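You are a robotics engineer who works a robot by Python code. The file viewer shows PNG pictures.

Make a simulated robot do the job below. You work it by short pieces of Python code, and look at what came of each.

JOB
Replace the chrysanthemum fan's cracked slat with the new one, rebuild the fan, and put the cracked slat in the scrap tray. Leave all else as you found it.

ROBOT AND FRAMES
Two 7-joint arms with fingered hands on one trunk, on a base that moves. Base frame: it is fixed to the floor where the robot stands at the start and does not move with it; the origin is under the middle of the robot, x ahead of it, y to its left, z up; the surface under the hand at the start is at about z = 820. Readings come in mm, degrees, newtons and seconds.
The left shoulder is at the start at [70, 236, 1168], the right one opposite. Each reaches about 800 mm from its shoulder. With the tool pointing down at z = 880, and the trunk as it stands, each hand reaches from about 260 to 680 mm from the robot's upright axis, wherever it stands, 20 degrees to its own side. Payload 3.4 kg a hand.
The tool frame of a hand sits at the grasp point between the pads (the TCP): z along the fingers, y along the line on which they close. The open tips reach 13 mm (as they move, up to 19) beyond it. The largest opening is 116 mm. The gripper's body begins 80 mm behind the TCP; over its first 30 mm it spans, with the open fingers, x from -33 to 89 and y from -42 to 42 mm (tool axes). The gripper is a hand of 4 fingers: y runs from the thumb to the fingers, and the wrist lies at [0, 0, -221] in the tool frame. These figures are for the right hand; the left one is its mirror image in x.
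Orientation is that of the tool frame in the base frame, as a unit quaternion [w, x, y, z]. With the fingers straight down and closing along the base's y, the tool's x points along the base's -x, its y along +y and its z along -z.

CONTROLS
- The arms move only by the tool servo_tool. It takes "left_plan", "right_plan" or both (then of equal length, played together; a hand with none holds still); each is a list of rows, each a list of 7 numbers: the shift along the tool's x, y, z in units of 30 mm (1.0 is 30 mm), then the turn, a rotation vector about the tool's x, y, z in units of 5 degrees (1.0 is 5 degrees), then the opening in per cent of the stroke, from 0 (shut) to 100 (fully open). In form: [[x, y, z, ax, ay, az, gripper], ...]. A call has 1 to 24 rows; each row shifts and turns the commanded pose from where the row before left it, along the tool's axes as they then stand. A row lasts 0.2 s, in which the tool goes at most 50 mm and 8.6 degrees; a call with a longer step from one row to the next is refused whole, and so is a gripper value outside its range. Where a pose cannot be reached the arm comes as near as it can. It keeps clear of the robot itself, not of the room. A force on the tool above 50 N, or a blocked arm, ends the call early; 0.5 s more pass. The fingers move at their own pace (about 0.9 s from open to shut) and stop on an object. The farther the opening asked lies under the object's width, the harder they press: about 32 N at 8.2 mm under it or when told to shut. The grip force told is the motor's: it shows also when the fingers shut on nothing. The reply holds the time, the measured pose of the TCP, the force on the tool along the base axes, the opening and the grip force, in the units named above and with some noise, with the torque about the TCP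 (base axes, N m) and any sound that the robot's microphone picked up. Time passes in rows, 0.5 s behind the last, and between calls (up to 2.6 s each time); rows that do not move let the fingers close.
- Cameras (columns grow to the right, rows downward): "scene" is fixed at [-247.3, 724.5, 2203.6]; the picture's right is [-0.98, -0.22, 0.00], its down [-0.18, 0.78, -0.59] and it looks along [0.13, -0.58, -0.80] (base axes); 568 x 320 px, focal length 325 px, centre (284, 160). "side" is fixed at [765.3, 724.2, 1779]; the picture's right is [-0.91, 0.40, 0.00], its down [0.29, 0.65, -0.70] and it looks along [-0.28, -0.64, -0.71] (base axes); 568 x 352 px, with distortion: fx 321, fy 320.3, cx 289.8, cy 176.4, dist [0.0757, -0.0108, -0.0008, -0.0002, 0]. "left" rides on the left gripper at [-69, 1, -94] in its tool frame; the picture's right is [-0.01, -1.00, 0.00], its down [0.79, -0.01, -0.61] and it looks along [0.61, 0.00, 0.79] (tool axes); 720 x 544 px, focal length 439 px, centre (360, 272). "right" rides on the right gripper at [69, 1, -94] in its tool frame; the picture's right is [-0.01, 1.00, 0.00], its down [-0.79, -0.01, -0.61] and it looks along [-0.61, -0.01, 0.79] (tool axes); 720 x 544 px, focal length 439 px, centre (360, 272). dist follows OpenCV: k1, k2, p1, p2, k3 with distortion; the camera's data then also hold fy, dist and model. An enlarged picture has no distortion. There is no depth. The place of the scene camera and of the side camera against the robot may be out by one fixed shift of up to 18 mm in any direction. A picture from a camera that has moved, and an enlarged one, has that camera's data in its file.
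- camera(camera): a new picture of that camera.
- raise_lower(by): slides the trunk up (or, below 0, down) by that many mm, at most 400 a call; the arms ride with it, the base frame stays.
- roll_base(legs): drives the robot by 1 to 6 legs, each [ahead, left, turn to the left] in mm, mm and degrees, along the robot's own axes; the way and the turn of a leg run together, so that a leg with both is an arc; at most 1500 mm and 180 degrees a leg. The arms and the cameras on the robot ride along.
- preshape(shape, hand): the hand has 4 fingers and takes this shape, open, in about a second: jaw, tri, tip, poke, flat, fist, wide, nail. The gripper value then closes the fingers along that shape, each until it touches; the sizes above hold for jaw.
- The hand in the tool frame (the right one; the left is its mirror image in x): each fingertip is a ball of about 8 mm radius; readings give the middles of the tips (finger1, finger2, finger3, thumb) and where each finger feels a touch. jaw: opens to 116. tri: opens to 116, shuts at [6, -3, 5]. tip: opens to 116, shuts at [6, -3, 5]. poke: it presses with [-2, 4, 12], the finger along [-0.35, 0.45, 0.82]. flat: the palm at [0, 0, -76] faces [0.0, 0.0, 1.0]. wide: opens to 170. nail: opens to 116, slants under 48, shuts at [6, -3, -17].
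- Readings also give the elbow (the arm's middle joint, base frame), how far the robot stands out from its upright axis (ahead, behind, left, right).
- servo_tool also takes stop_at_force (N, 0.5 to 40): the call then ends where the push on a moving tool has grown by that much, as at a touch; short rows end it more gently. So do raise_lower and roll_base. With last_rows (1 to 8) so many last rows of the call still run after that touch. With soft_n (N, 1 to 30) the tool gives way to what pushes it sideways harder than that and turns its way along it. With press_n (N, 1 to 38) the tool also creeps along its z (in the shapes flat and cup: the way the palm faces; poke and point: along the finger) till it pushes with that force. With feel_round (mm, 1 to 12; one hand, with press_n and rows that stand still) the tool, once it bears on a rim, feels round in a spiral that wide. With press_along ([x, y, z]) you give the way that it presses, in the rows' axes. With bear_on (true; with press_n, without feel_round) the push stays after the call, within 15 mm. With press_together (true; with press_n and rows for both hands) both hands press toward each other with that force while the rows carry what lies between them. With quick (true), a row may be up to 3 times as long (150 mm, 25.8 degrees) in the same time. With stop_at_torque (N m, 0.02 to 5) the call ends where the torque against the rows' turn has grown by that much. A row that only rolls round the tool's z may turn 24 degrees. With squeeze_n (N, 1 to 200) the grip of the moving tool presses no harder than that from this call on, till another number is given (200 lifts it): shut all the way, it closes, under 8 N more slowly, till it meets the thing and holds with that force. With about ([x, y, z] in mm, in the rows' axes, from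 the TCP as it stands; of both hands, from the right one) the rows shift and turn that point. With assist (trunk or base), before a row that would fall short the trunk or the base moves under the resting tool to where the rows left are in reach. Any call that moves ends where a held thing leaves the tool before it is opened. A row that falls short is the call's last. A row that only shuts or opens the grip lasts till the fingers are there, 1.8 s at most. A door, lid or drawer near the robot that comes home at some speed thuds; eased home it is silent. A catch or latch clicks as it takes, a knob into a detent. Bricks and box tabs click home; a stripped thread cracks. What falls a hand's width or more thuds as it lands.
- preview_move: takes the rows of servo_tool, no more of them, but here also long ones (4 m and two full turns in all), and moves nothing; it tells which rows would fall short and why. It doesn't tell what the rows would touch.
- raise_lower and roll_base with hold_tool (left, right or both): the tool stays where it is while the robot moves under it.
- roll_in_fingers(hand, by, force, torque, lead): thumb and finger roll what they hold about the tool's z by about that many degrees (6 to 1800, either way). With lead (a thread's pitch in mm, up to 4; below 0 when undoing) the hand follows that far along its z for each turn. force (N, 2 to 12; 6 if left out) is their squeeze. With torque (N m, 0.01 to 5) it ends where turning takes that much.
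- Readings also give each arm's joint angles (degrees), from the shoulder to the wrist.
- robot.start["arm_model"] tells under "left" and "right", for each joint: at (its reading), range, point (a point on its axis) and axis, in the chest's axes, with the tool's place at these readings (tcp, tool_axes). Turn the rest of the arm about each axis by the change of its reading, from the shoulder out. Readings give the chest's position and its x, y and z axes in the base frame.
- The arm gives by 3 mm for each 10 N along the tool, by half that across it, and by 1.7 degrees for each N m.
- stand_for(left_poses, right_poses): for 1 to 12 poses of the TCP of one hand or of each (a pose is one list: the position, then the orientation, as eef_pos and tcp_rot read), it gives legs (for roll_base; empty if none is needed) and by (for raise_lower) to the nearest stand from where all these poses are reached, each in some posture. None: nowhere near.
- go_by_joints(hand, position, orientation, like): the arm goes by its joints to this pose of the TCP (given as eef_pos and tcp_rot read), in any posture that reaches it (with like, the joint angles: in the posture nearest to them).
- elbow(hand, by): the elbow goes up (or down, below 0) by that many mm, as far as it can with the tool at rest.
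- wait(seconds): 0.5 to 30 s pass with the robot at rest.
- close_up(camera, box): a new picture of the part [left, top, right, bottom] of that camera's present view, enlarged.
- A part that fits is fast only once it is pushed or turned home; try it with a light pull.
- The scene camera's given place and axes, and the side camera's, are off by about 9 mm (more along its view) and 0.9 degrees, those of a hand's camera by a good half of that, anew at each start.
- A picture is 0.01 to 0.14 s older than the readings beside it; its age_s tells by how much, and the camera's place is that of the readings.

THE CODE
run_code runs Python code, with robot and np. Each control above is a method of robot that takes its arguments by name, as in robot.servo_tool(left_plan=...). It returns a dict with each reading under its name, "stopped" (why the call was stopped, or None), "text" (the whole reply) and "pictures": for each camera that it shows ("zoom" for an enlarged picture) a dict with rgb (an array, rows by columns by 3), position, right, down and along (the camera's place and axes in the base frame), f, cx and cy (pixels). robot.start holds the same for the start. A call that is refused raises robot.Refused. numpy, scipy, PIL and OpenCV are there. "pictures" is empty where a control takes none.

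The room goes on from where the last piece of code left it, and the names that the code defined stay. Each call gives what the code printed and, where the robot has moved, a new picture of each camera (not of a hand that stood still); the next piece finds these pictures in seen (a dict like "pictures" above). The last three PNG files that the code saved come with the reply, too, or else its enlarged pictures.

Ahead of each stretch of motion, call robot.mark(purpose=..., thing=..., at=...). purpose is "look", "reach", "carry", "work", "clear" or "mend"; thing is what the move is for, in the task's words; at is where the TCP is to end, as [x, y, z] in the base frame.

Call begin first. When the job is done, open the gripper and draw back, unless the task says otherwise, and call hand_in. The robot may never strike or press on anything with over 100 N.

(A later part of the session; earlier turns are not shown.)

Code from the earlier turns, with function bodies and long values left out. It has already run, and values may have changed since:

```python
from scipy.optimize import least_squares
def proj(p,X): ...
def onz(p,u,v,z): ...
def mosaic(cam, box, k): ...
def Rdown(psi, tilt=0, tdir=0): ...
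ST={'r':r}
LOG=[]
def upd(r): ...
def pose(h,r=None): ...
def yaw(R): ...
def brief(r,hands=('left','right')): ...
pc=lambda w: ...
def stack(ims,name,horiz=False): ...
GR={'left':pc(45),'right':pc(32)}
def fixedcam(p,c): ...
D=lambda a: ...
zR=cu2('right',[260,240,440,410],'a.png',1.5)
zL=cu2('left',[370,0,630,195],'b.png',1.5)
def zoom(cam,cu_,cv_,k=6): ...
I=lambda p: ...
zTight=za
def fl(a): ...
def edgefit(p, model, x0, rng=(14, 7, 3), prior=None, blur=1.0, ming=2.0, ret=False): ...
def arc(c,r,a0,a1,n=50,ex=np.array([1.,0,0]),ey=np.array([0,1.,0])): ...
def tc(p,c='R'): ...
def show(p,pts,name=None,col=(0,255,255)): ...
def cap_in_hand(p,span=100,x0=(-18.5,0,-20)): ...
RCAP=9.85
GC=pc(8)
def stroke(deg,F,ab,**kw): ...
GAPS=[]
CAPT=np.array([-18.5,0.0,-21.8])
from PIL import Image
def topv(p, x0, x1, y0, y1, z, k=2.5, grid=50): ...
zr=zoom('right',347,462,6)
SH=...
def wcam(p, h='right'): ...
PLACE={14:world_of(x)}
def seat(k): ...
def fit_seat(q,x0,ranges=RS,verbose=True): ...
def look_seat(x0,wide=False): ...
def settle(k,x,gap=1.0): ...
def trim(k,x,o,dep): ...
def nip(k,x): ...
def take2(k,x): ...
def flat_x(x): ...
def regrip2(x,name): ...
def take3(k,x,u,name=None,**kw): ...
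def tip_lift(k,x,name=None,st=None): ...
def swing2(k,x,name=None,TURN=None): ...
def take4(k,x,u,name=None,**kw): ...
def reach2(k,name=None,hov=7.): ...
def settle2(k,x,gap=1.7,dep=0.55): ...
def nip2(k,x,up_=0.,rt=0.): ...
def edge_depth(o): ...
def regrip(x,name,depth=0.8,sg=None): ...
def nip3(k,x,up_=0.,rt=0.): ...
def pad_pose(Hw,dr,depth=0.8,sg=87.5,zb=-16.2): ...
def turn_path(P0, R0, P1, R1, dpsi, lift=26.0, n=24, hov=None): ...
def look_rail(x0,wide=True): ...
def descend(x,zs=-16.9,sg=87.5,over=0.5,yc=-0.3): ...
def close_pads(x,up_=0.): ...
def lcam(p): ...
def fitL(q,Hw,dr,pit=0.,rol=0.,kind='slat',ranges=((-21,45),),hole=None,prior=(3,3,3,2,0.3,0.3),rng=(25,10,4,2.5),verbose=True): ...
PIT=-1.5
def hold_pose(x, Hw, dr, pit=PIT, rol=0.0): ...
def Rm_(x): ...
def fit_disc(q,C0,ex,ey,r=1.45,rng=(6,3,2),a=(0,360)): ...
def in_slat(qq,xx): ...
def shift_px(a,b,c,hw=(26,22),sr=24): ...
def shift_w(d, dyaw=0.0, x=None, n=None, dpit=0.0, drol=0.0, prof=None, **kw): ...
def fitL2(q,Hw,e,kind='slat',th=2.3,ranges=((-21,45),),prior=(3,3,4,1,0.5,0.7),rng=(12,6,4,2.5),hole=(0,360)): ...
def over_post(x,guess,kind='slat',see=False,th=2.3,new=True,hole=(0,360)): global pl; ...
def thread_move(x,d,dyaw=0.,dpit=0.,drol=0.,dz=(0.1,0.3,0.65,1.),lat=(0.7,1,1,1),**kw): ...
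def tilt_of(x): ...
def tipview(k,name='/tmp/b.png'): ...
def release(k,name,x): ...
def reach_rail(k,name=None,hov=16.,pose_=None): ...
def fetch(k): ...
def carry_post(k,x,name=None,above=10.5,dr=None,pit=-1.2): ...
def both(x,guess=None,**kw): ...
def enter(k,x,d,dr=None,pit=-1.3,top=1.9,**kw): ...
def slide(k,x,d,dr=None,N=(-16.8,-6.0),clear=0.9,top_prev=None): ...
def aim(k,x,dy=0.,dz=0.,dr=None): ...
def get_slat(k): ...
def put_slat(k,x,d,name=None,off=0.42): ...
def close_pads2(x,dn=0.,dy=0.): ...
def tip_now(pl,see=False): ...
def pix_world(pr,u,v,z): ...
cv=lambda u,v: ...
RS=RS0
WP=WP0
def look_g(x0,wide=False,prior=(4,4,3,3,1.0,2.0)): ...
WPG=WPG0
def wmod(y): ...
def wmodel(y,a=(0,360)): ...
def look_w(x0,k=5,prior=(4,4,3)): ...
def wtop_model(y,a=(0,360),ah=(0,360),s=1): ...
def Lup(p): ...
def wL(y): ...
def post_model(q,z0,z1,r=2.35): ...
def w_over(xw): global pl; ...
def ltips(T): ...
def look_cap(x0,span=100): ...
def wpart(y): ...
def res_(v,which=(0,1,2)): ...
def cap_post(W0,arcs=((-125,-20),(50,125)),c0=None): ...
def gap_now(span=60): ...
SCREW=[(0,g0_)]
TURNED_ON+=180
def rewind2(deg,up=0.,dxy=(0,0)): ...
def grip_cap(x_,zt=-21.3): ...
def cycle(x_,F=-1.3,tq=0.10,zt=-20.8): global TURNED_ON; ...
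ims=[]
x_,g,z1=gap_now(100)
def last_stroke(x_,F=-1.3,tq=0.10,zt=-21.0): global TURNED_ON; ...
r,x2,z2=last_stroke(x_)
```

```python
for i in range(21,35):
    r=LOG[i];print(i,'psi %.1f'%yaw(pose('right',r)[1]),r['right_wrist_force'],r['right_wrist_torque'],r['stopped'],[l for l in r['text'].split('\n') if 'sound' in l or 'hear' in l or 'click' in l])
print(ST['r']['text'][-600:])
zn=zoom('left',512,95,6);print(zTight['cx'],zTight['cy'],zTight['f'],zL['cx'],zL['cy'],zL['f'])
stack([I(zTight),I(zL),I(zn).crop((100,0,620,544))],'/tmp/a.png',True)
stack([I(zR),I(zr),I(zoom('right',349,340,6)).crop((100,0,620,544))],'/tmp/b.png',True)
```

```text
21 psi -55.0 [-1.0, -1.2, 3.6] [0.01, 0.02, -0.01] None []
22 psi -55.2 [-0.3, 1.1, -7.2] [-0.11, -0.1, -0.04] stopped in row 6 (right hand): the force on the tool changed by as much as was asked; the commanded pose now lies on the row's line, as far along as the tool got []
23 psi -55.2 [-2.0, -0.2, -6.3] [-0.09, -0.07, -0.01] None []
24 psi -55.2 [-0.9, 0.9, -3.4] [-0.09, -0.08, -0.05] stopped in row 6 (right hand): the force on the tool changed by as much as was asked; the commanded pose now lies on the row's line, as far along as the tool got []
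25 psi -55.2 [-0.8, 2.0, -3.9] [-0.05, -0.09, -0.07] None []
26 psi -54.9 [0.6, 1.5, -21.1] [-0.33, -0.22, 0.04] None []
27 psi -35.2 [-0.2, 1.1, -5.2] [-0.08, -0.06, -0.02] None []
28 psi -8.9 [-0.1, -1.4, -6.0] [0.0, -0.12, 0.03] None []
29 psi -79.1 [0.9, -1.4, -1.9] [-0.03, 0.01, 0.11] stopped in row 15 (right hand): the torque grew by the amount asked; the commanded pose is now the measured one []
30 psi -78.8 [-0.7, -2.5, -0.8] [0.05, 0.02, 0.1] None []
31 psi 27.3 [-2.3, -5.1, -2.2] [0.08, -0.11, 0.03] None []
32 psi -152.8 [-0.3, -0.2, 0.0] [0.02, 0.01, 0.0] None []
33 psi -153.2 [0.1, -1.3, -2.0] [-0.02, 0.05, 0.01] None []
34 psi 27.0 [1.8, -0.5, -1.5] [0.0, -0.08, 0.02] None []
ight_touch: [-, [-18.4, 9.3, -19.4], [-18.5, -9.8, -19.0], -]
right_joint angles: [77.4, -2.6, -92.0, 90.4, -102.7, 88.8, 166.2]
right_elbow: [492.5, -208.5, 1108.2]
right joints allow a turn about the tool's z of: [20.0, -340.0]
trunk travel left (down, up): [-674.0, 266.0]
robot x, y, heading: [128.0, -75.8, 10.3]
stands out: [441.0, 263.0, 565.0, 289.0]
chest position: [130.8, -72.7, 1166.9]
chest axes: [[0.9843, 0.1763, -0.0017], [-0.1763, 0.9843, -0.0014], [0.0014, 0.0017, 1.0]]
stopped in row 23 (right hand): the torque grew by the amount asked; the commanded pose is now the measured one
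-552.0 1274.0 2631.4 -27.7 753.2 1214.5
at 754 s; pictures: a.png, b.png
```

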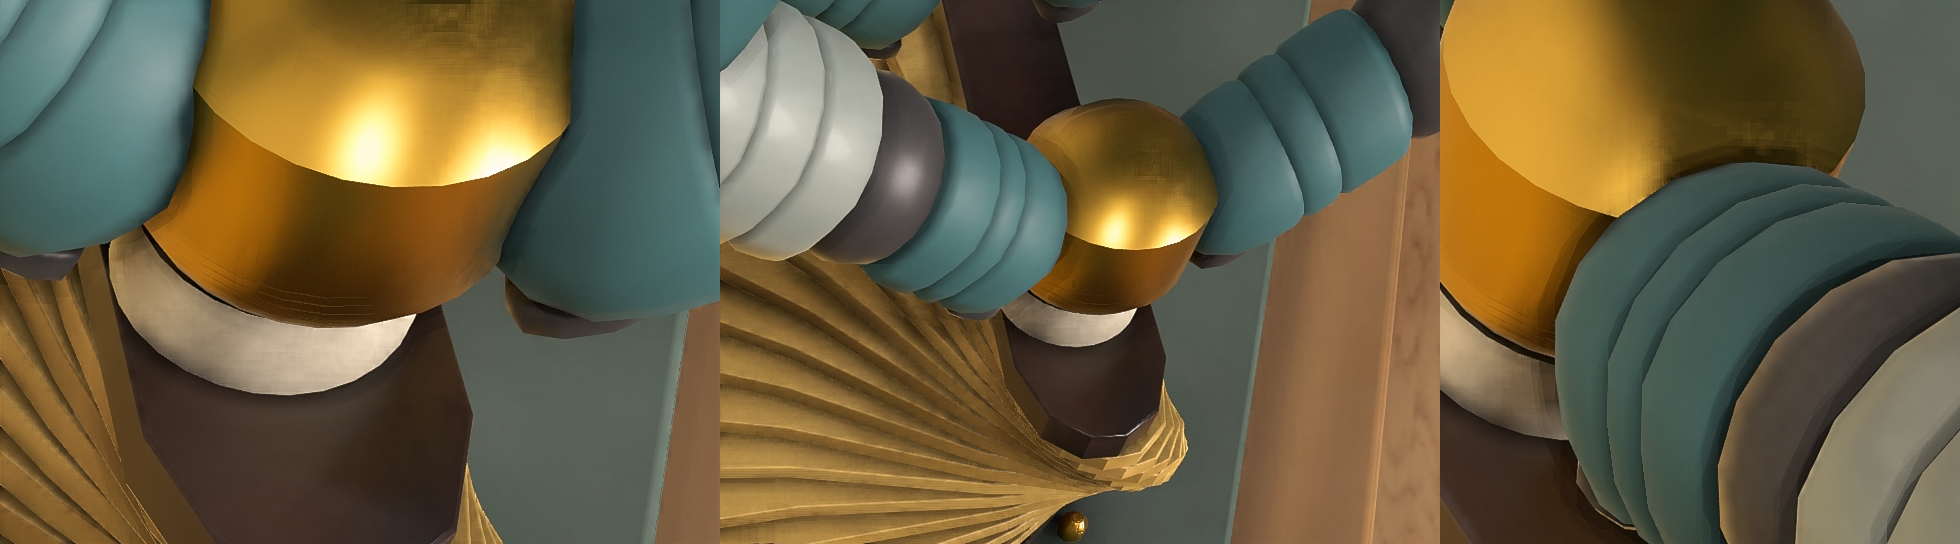

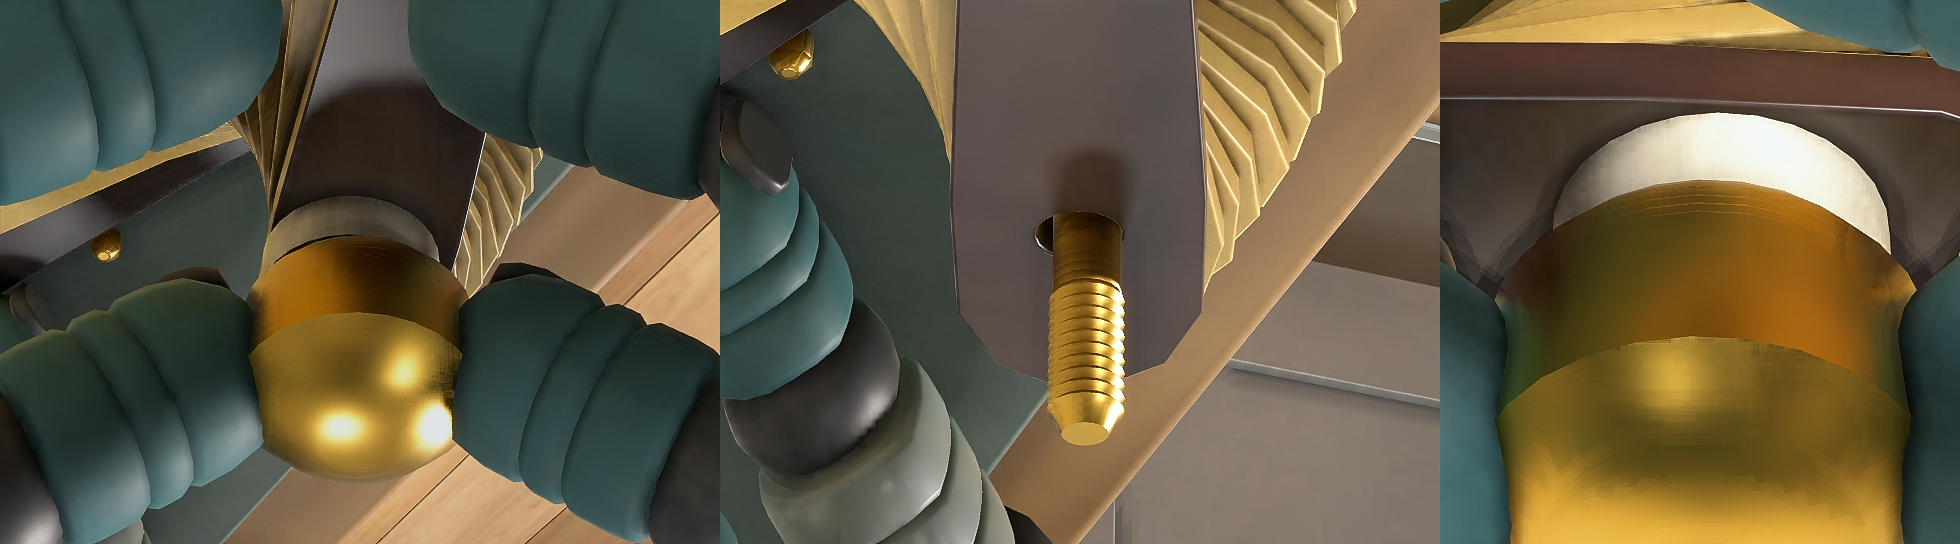

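```python
P,R=pose('right');za_=zoom('right',349,358,5)
robot.mark(purpose='work',thing='cap: snug it home',at=(P+R@np.array([-18.9,0,0])+18.9*D(yaw(R)-10)).tolist())
r=upd(robot.servo_tool(right_plan=[[0,0,0,0,0,2.0/5,GC]]*5,about=[-18.9,0,-16.5],stop_at_torque=0.07));brief(r,('right',));TURNED_ON+=(yaw(R)-yaw(pose('right')[1]))%360
T=[robot.camera(camera='right') for i in range(1)]
zb_=zoom('right',349,358,5);stack([I(za_),I(zb_)],'/tmp/a.png',True);print(TURNED_ON,r['left_wrist_force'],r['left_wrist_torque'])
```

```text
t 755.2 stopped None
  right [449.9  99.4 871.9] yaw -162.64 z [0.006, 0.003, -1.0] F [-0.9, 0.9, 0.4] T [0.06, -0.05, 0.14] w 11.3 g 13.7
    tips [[18.8, 7.5, -23.1], [-19.3, 15.6, -18.2], [-19.7, -14.2, -18.9], [18.4, -9.5, -21.1]] q [64.4, -4.0, -80.9, 89.9, -116.3, 99.8, 172.2]
  | left_still pressing with: 8
  | left_touch: [-, [21.0, 2.1, 8.7], -, -]
  | right_touch: [-, [-20.0, 11.1, -18.5], [-17.1, -10.7, -19.0], -]
  | right joints allow a turn about the tool's z of: [0.0, -350.0]
1448.6272103992428 [1.1, -0.3, 7.9] [0.02, -0.03, 0.01]
at 755 s; pictures: scene, right, side, a.png
```

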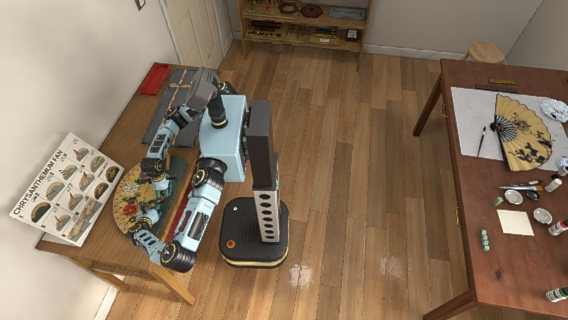

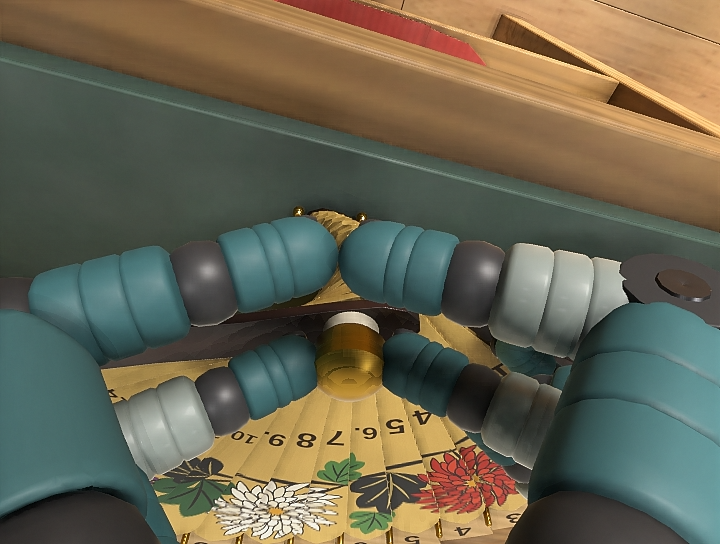

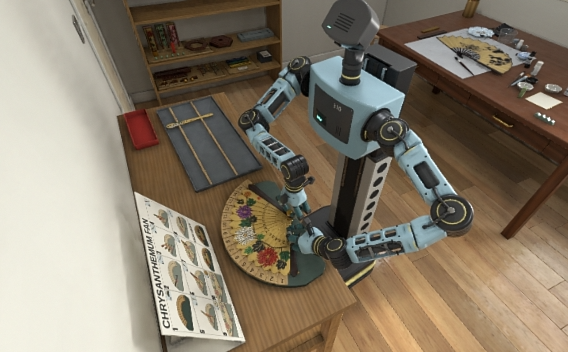

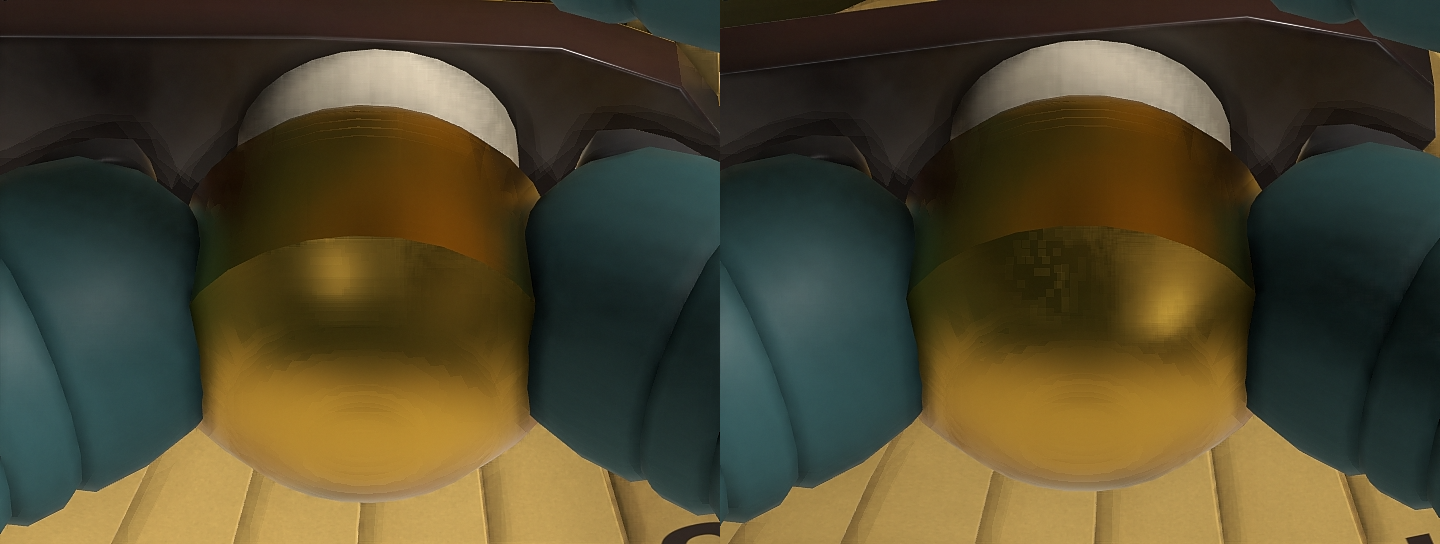

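```python
def phase(z,x0,a=(-42,42),dz=0.,N=24,R_=RCAP):
    q=tc(z);c=np.array(x0,float)+[0,0,dz]
    y,info,E=edgefit(q,lambda y:arc([y[0],y[1],c[2]],R_,a[0],a[1],200),c[:2],rng=(16,8,4),prior=(3,3),ret=True,blur=0.8,ming=1.0)
    X=np.array([onz(q,u,v,c[2]) for u,v in E]);th=np.degrees(np.arctan2(X[:,1]-y[1],X[:,0]-y[0]));rr=np.hypot(X[:,0]-y[0],X[:,1]-y[1])
    ok=np.abs(rr-R_)<0.25;th,rr=th[ok],rr[ok];out={}
    for n in (20,24,28,32):
        A=np.c_[np.ones_like(th),th/40,(th/40)**2,(th/40)**3,np.cos(np.radians(n*th)),np.sin(np.radians(n*th))];k=np.linalg.lstsq(A,rr,rcond=None)[0]
        out[n]=(round(float(np.hypot(k[4],k[5])),3),round(float(np.degrees(np.arctan2(k[5],k[4]))/n),1))
    return y.round(2),info,out
for z in (za_,zb_):
    x1,info,_=cap_in_hand(z,55,[-18.9,0,-21.5]);print('cap',x1,info)
    print(' rim',phase(z,x1));print(' bottom',phase(z,x1,a=(-36,36),dz=11.6))
```

```text
cap [-18.51   0.22 -21.92] {'n': 50, 'inl': 50, 'med': 0.27}
 rim (array([-18.51,   0.21]), {'n': 200, 'inl': 199, 'med': 0.24}, {20: (0.009, 7.5), 24: (0.002, 4.1), 28: (0.026, -1.3), 32: (0.006, -0.4)})
 bottom (array([-17.3 ,   0.71]), {'n': 198, 'inl': 100, 'med': 1.18}, {20: (0.036, 1.7), 24: (0.046, 5.9), 28: (0.031, -2.2), 32: (0.04, 1.2)})
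cap [-18.26   0.18 -21.48] {'n': 49, 'inl': 49, 'med': 0.26}
 rim (array([-18.27,   0.18]), {'n': 200, 'inl': 195, 'med': 0.27}, {20: (0.004, 5.3), 24: (0.006, -4.9), 28: (0.025, -3.8), 32: (0.002, 0.5)})
 bottom (array([-17.04,   0.25]), {'n': 200, 'inl': 112, 'med': 1.07}, {20: (0.014, 1.5), 24: (0.032, 7.4), 28: (0.019, -1.7), 32: (0.038, 2.5)})
at 755 s; pictures: none, as the robot has not moved
```

```python
ims=[]
for z in (za_,zb_):
    x1,info,_=cap_in_hand(z,55,[-18.9,0,-21.5]);q=tc(z)
    pw=phase(z,x1+[0,0.7,0],a=(-60,60),dz=16.4,R_=8.);print('washer bottom',pw)
    pb=phase(z,x1,a=(-36,36),dz=11.0);print('cap bottom',pb)
    ph=phase(z,x1)[2][28][1]
    V=np.array([x1+RCAP*D(ph+k*360/28) for k in range(-4,5)])
    im=show(q,[V]).crop((180,20,560,320)).resize((950,1500),Image.LANCZOS);ims.append(im)
stack(ims,'/tmp/a.png',True)
```

```text
washer bottom (array([-19.15,   1.48]), {'n': 200, 'inl': 71, 'med': 2.1}, {20: (0.029, 2.9), 24: (0.058, -1.3), 28: (0.032, 6.2), 32: (0.033, -2.6)})
cap bottom (array([-16.86,   0.77]), {'n': 197, 'inl': 116, 'med': 0.33}, {20: (0.055, 2.2), 24: (0.026, 1.5), 28: (0.012, 5.3), 32: (0.025, 4.8)})
washer bottom (array([-19.61,   0.41]), {'n': 200, 'inl': 200, 'med': 0.2}, {20: (0.002, 3.4), 24: (0.004, -4.0), 28: (0.019, 3.2), 32: (0.003, -3.2)})
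cap bottom (array([-16.51,   0.47]), {'n': 198, 'inl': 112, 'med': 0.7}, {20: (0.018, 6.0), 24: (0.009, -0.5), 28: (0.014, -1.7), 32: (0.007, -4.7)})
at 755 s; pictures: a.png
```

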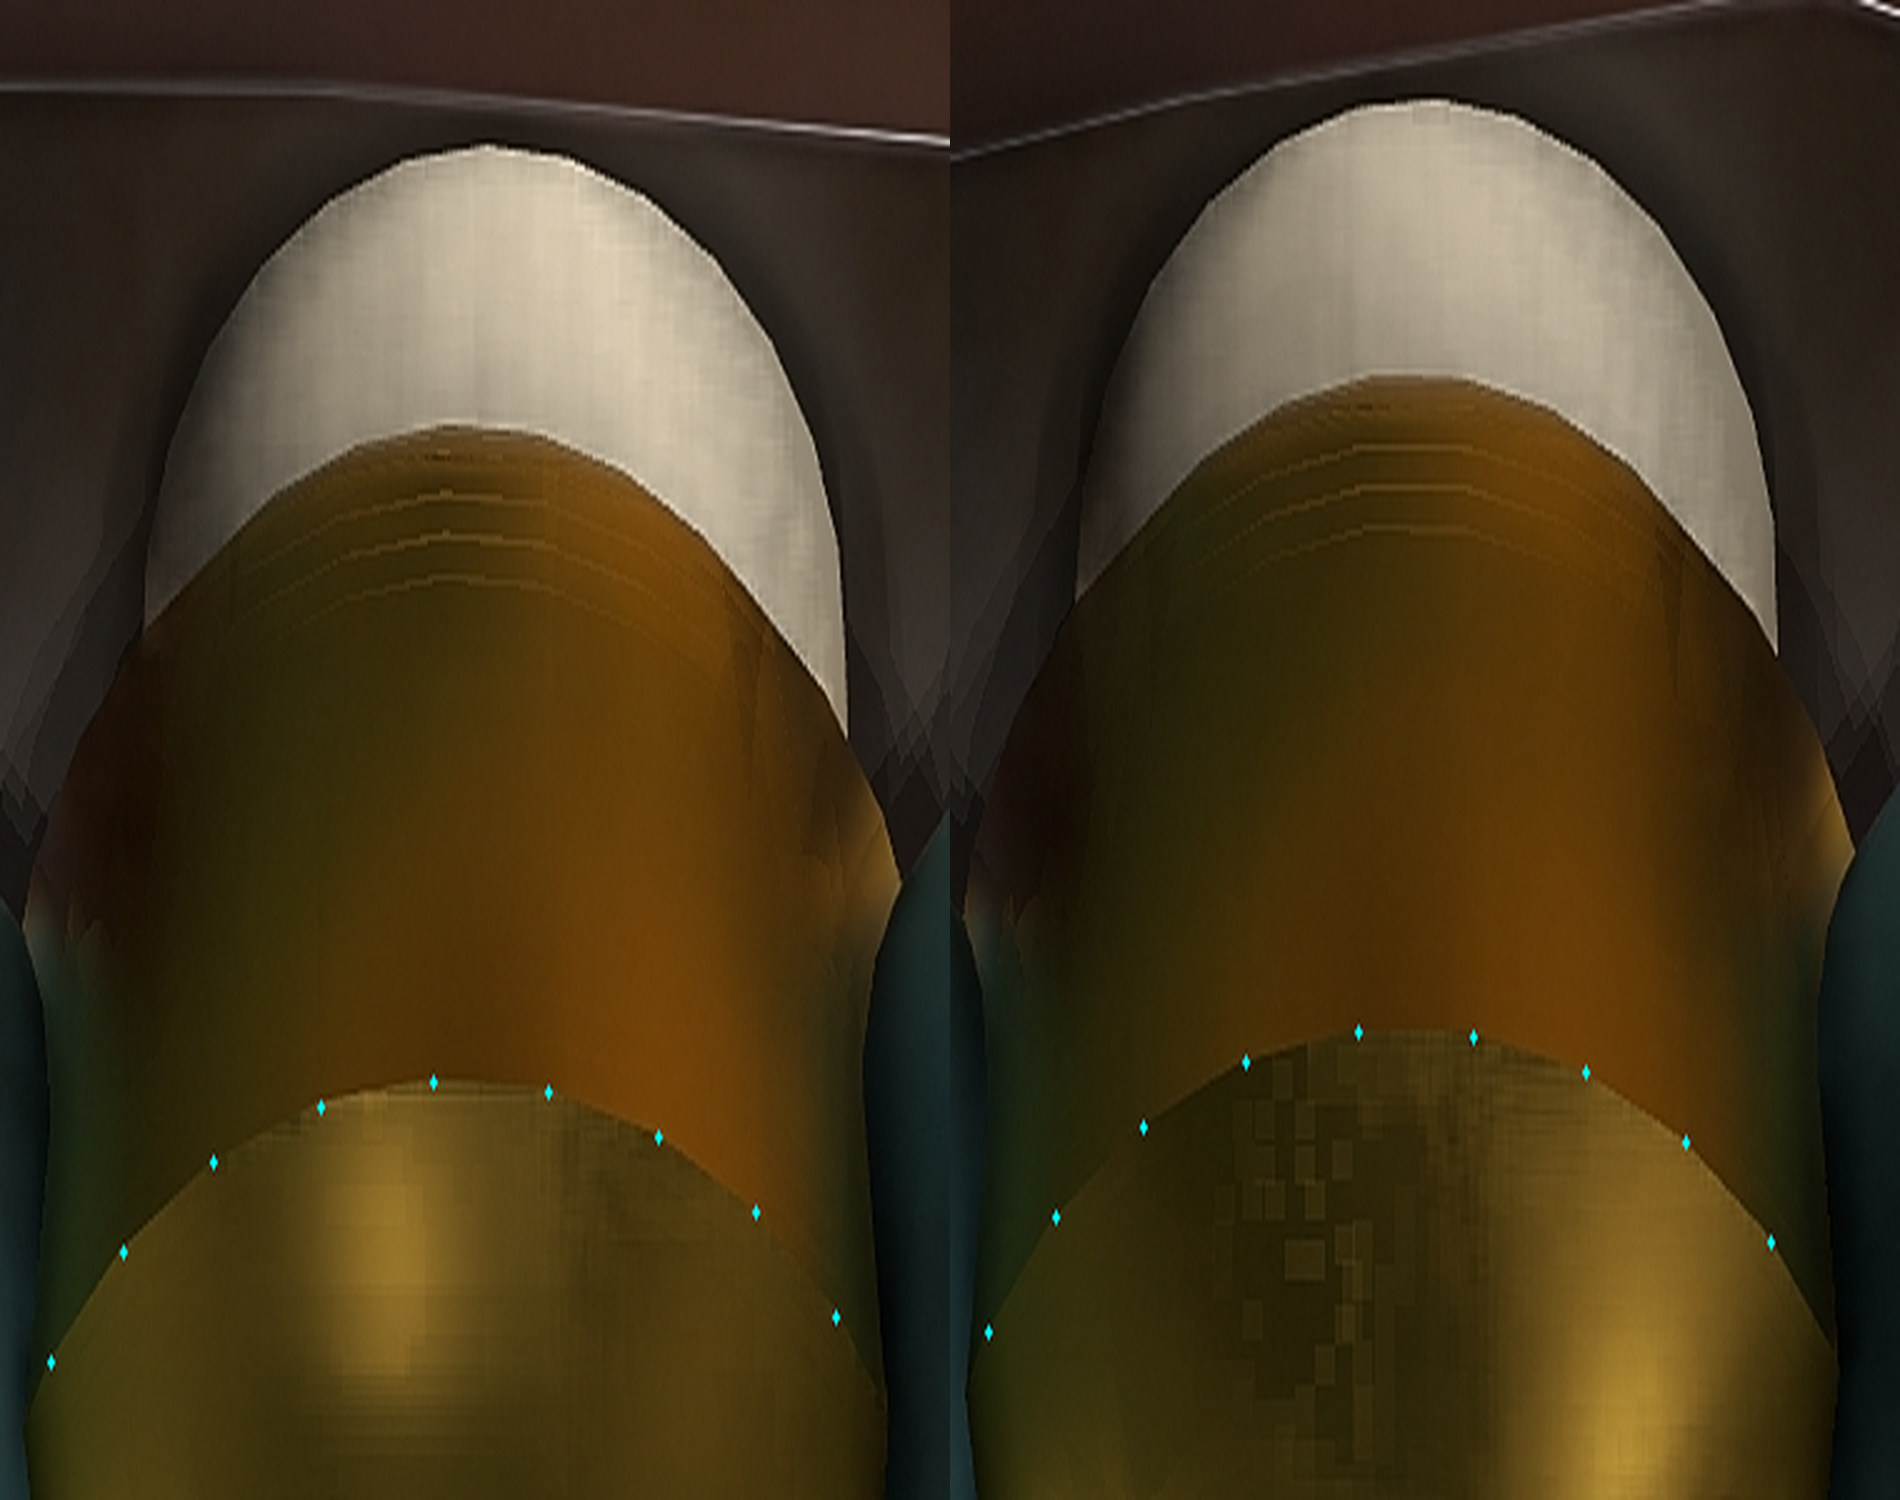

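```python
o=robot.camera(camera='right');print([k for k in o.keys()]);print(o['text'][:300])
for nm,z in (('zL',zL),('zTight',zTight)):
    q=wcam(z,'left') if False else z
    print(nm,z['position'],z['f'])
def phaseW(z,c0,a,R_=RCAP):
    best=None
    for dx in (-3,0,3):
      for dy in (-3,0,3):
        y,info=edgefit(z,lambda y:arc(y,R_,a[0],a[1],120),np.array(c0)+[dx,dy,0],rng=(24,10,5,3),prior=(5,5,2),blur=0.8,ming=1.0)
        if best is None or info['inl']>best[1]['inl']: best=(y,info)
    y,info,E=edgefit(z,lambda y:arc(y,R_,a[0],a[1],300),best[0],rng=(4,3),prior=(5,5,2),blur=0.8,ming=1.0,ret=True)
    X=np.array([onz(z,u,v,y[2]) for u,v in E]);th=np.degrees(np.arctan2(X[:,1]-y[1],X[:,0]-y[0]));rr=np.hypot(X[:,0]-y[0],X[:,1]-y[1])
    ok=np.abs(rr-R_)<0.2;th,rr=th[ok],rr[ok];t=(th-th.mean())/40
    A=np.c_[np.ones_like(th),t,t**2,t**3,np.cos(np.radians(28*th)),np.sin(np.radians(28*th))];k=np.linalg.lstsq(A,rr,rcond=None)[0]
    return y.round(2),info,round(float(np.hypot(k[4],k[5])),3),round(float(np.degrees(np.arctan2(k[5],k[4]))/28),1)
for nm,z,uv_,a in (('zL',zL,(402,180),(60,150)),('zTight',zTight,(382,50),(35,150))):
    c0=onz(z,*uv_,892.);print(nm,c0,phaseW(z,c0,a))
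```

```text
['stopped', 'text', 'taken', 'pictures']
taken
zL [477.4 214.8 969.7] 1214.5
zTight [476.4 214.5 969.5] 2631.4
zL [468.82 121.48 892.  ] (array([467.94, 107.4 , 880.92]), {'n': 300, 'inl': 296, 'med': 0.13}, 0.022, -5.6)
zTight [467.83 122.16 892.  ] (array([466.86, 106.16, 879.91]), {'n': 300, 'inl': 286, 'med': 0.27}, 0.022, 1.1)
at 755 s; pictures: none, as the robot has not moved
```

```python
P,R=pose('right');up=R.T@np.array([0,0,1.])
robot.mark(purpose='work',thing='cap: light pull to check that it holds',at=(P+[0,0,1]).tolist())
r=upd(robot.servo_tool(right_plan=[[0]*6+[GC]]*5,press_n=3,press_along=fl(up)));brief(r,('right',));print(r['left_wrist_force'])
zc_=zoom('right',349,358,5);x1,info,_=cap_in_hand(zc_,55,[-18.5,0,-21.]);print(x1,phase(zc_,x1))
stack([I(zb_),I(zc_)],'/tmp/a.png',True)
```

```text
t 756.9 stopped None
  right [450.3  98.3 872.9] yaw -162.86 z [0.0, 0.0, -1.0] F [-1.0, 0.7, -3.5] T [0.0, 0.08, 0.14] w 10.9 g 12.3
    tips [[19.3, 6.7, -23.2], [-19.3, 15.6, -18.2], [-19.5, -14.3, -17.2], [18.4, -9.5, -21.1]] q [64.5, -4.0, -80.7, 90.0, -116.0, 100.0, 172.4]
  | left_mean force: [0.71, 0.18, 8.27]
  | left_still pressing with: 8
  | left_touch: [-, [20.5, 2.4, 9.6], -, -]
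  | right_mean force: [-0.58, 0.46, -2.68]
  | right_touch: [-, [-19.6, 10.0, -19.1], [-17.5, -8.6, -17.9], -]
  | right joints allow a turn about the tool's z of: [0.0, -350.0]
[0.5, -0.5, 8.6]
[-18.6    0.49 -20.32] (array([-18.6 ,   0.48]), {'n': 199, 'inl': 197, 'med': 0.2}, {20: (0.009, 4.2), 24: (0.004, -7.2), 28: (0.029, -4.7), 32: (0.003, -2.7)})
at 757 s; pictures: scene, side, a.png
```

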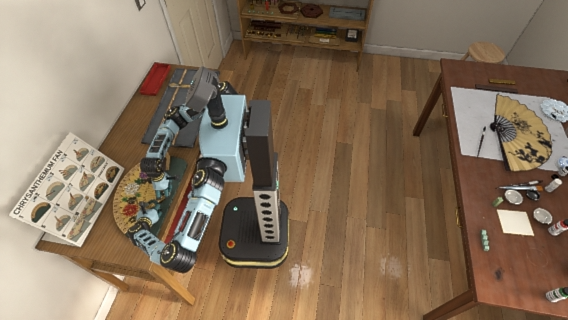

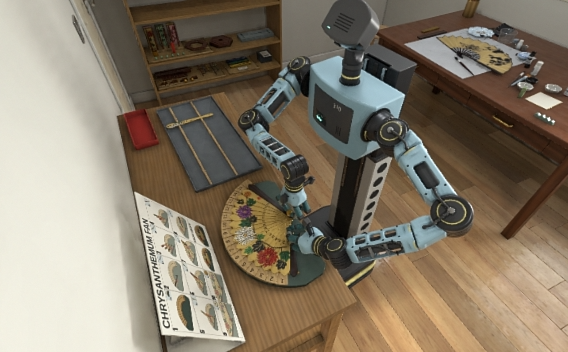

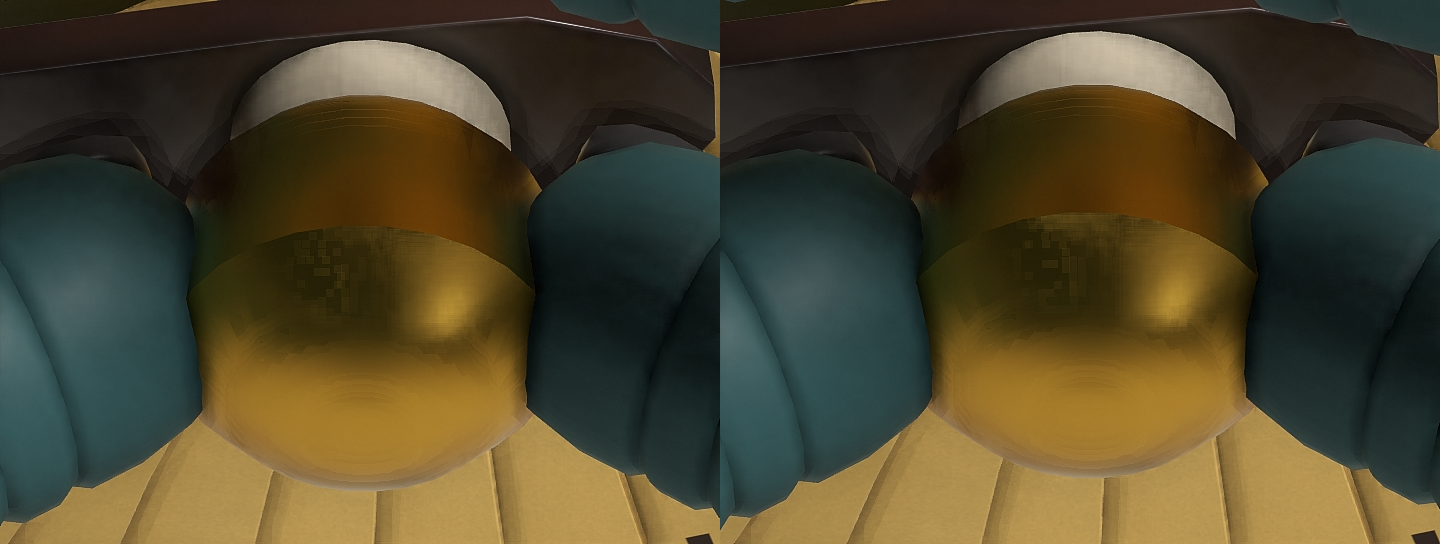

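```python
P,R=pose('right')
robot.mark(purpose='clear',thing='cap',at=P.tolist())
r=upd(robot.servo_tool(right_plan=[[0]*6+[pc(30)]]));GR['right']=pc(30);brief(r,('right',))
zd_=zoom('right',349,358,5);x1,info,_=cap_in_hand(zd_,100,[-18.5,0,-20.5]);print(x1,phase(zd_,x1))
zn=zoom('left',512,90,4);stack([I(GAPS[0][1]),I(zn),I(zd_).crop((100,0,620,544))],'/tmp/a.png',True)
print(zn['position'],[g[1]['position'].tolist() for g in GAPS])
```

```text
t 757.8 stopped None
  right [451.3  98.3 873.9] yaw -163.09 z [0.004, 0.003, -1.0] F [-0.2, -0.2, 0.0] T [-0.01, -0.01, -0.02] w 30.0 g 0.0
    tips [[19.3, 23.4, -17.2], [-19.5, 24.2, -16.9], [-19.1, -22.8, -17.8], [18.9, -23.2, -17.3]] q [64.6, -4.0, -80.6, 89.9, -116.0, 100.1, 172.6]
  | left_mean force: [0.46, 0.28, 8.14]
  | left_still pressing with: 8
  | left_touch: [-, [21.3, 2.0, 9.6], -, -]
  | right_mean force: [-0.06, 0.26, -1.24]
  | right joints allow a turn about the tool's z of: [0.0, -350.0]
[-17.47   0.84 -19.62] (array([-17.46,   0.82]), {'n': 200, 'inl': 199, 'med': 0.28}, {20: (0.008, -0.8), 24: (0.004, -5.8), 28: (0.024, -5.4), 32: (0.004, -5.4)})
[474.6 214.5 972.1] [[476.1, 214.1, 969.7], [476.8, 213.8, 969.7], [476.9, 213.5, 969.6], [476.8, 213.7, 969.7], [476.9, 213.6, 969.7], [476.8, 213.3, 969.5], [476.8, 213.5, 969.9]]
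at 758 s; pictures: scene, right, side, a.png
```

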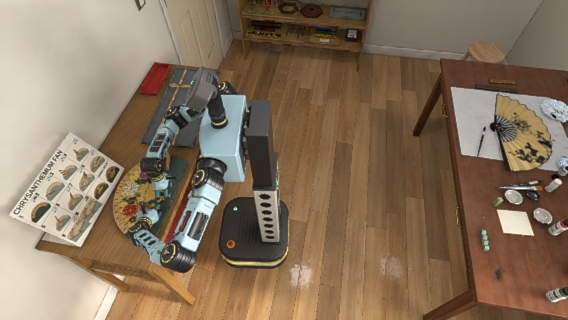

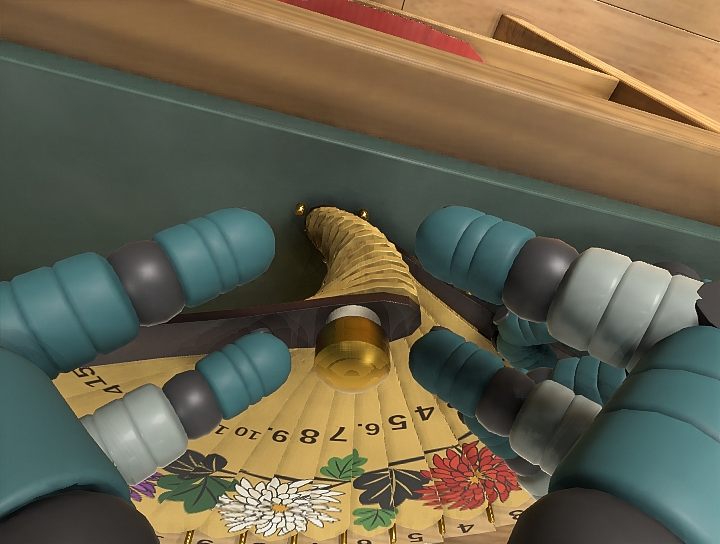

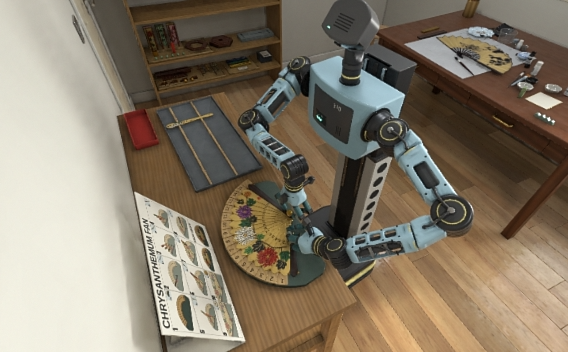

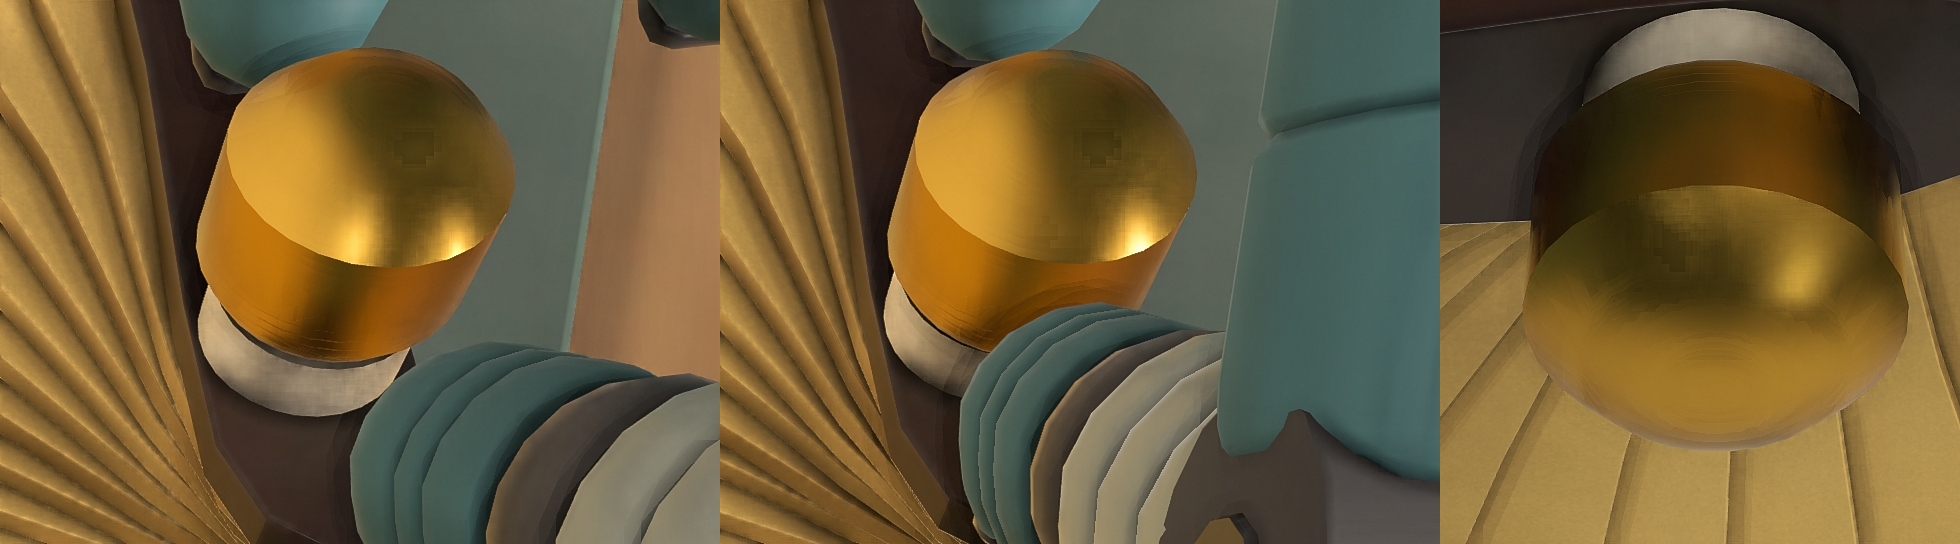

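```python
def multi(q,mod,x0,prior,offs,rng=(14,7,3)):
    best=None
    for o in offs:
        y,info,E=edgefit(q,mod,np.array(x0)+o,rng=rng,prior=prior,blur=0.8,ming=1.0,ret=True)
        if best is None or (info['inl'],-info['med'])>(best[1]['inl'],-best[1]['med']): best=(y,info,E)
    return best
OF=[np.array([a,b,0.]) for a in (-2,-1,0,1,2) for b in (-1.5,0,1.5)]
def view_R(z,Rt,c0,ac=(-55,55),aw=(-50,50)):
    q=tc(z);c,ic,_=multi(q,lambda y:arc(y,RCAP,*ac,80),c0,(4,4,4),OF)
    w,iw,E=multi(q,lambda y:arc([y[0],y[1],c[2]+16.3],8.,*aw,60),c[:2],(3,3),[o[:2] for o in OF],rng=(8,4,2.5))
    print(' R cap',c,ic,'washer',w-c[:2],iw);return dict(q=q,c=c,w=np.r_[w,c[2]+16.3],R=Rt,im=show(q,[arc(c,RCAP,*ac,30)[0],arc(np.r_[w,c[2]+16.3],8,*aw,20)[0]]))
def view_L(z,uv_,ac,aw):
    c0=onz(z,*uv_,880.5 if z['position'][2]<971 else 881.5);c,ic,_=multi(z,lambda y:arc(y,RCAP,*ac,80),c0,(5,5,3),[2*o for o in OF])
    w,iw,E=multi(z,lambda y:arc([y[0],y[1],c[2]-16.3],8.,*aw,60),c[:2],(3,3),[o[:2] for o in OF],rng=(8,4,2.5))
    print(' L cap',c,ic,'washer',w-c[:2],iw);return dict(q=z,c=c,w=np.r_[w,c[2]-16.3],R=np.eye(3),im=show(z,[arc(c,RCAP,*ac,30)[0],arc(np.r_[w,c[2]-16.3],8,*aw,20)[0]]))
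def solve(vs):
    def f(v):
        o=[]
        for V in vs:
            q=V['q'];X=V['c']+V['R'].T@v;o+=list((proj(q,X[None])[0]-proj(q,V['w'][None])[0])*np.linalg.norm(X-q['position'])/q['f'])
        return o
    so=least_squares(f,[0,0,-16.3]);print('washer bottom rel. to cap rim',so.x,np.round(so.fun,2))
print('as found');A1=view_R(zR,Rdown(-55),[-18.5,0,-19.5]);A2=view_L(zL,(402,180),(55,150),(25,125));solve([A1,A2])
print('now');B1=view_R(zd_,pose('right')[1],[-17.5,0.8,-19.6],ac=(-100,100));B2=view_L(zn,(335,165),(-10,170),(5,65));solve([B1,B2])
stack([v['im'].crop((120,0,600,544)) for v in (A1,A2,B1,B2)],'/tmp/a.png',True)
```

```text
as found
 R cap [-18.72  -0.04 -17.41] {'n': 80, 'inl': 80, 'med': 0.15} washer [-0.61 -0.73] {'n': 60, 'inl': 60, 'med': 0.1}
 L cap [467.94 107.36 880.89] {'n': 77, 'inl': 76, 'med': 0.15} washer [ 0.72 -0.46] {'n': 54, 'inl': 54, 'med': 0.09}
washer bottom rel. to cap rim [  0.73   0.29 -15.55] [-0.07 -0.04  0.07 -0.  ]
now
numpy/_core/fromnumeric.py:3860: RuntimeWarning: Mean of empty slice.
  return _methods._mean(a, axis=axis, dtype=dtype,
numpy/_core/_methods.py:144: RuntimeWarning: invalid value encountered in scalar divide
  ret = ret.dtype.type(ret / rcount)
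 R cap [-17.47   0.84 -19.62] {'n': 80, 'inl': 78, 'med': 0.31} washer [-1.42  0.15] {'n': 60, 'inl': 60, 'med': 0.19}
 L cap [467.19 105.03 881.48] {'n': 80, 'inl': 75, 'med': 0.22} washer [ 0.55 -0.45] {'n': 60, 'inl': 60, 'med': 0.12}
washer bottom rel. to cap rim [  0.6    0.38 -15.49] [-0.  0.  0.  0.]
at 758 s; pictures: a.png
```

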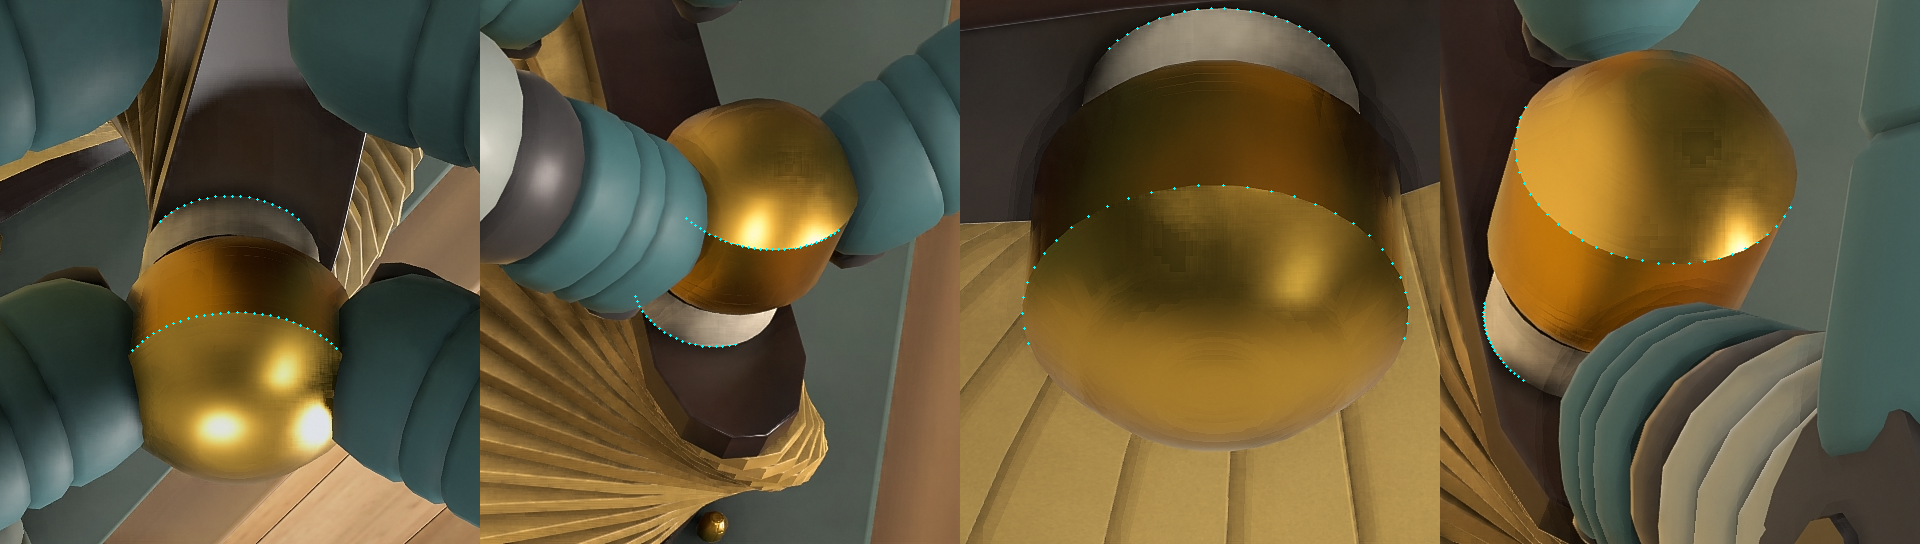

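```python
print(SH['slat']['V'].round(1).tolist(),PLACE['old'],PIT,RS,WP,WPG)
St_=fixedcam(mosaic('side',[110,90,270,200],6),'S');Ct_=fixedcam(mosaic('scene',[125,55,215,150],6),'C')
a=topv(St_,480,980,-860,-380,835,k=1.9);b=topv(Ct_,480,980,-860,-380,835,k=1.9);stack([a,b],'/tmp/a.png',True)
I(mosaic('side',[100,60,460,352],3)).save('/tmp/b.png');I(mosaic('scene',[90,40,330,320],3)).save('/tmp/c.png')
```

```text
[[-20.3, 1.6], [-17.6, 5.9], [-10.2, 8.7], [3.2, 8.6], [31.7, 6.0], [61.7, 6.8], [185.0, 16.0]] (array([ 561.25, -652.46,  833.49]), np.float64(4.927189510937217)) -1.5 ((-20, 8), (20, 42), (75, 88), (117, 142)) 23.5 12.5
at 758 s; pictures: a.png, b.png, c.png
```

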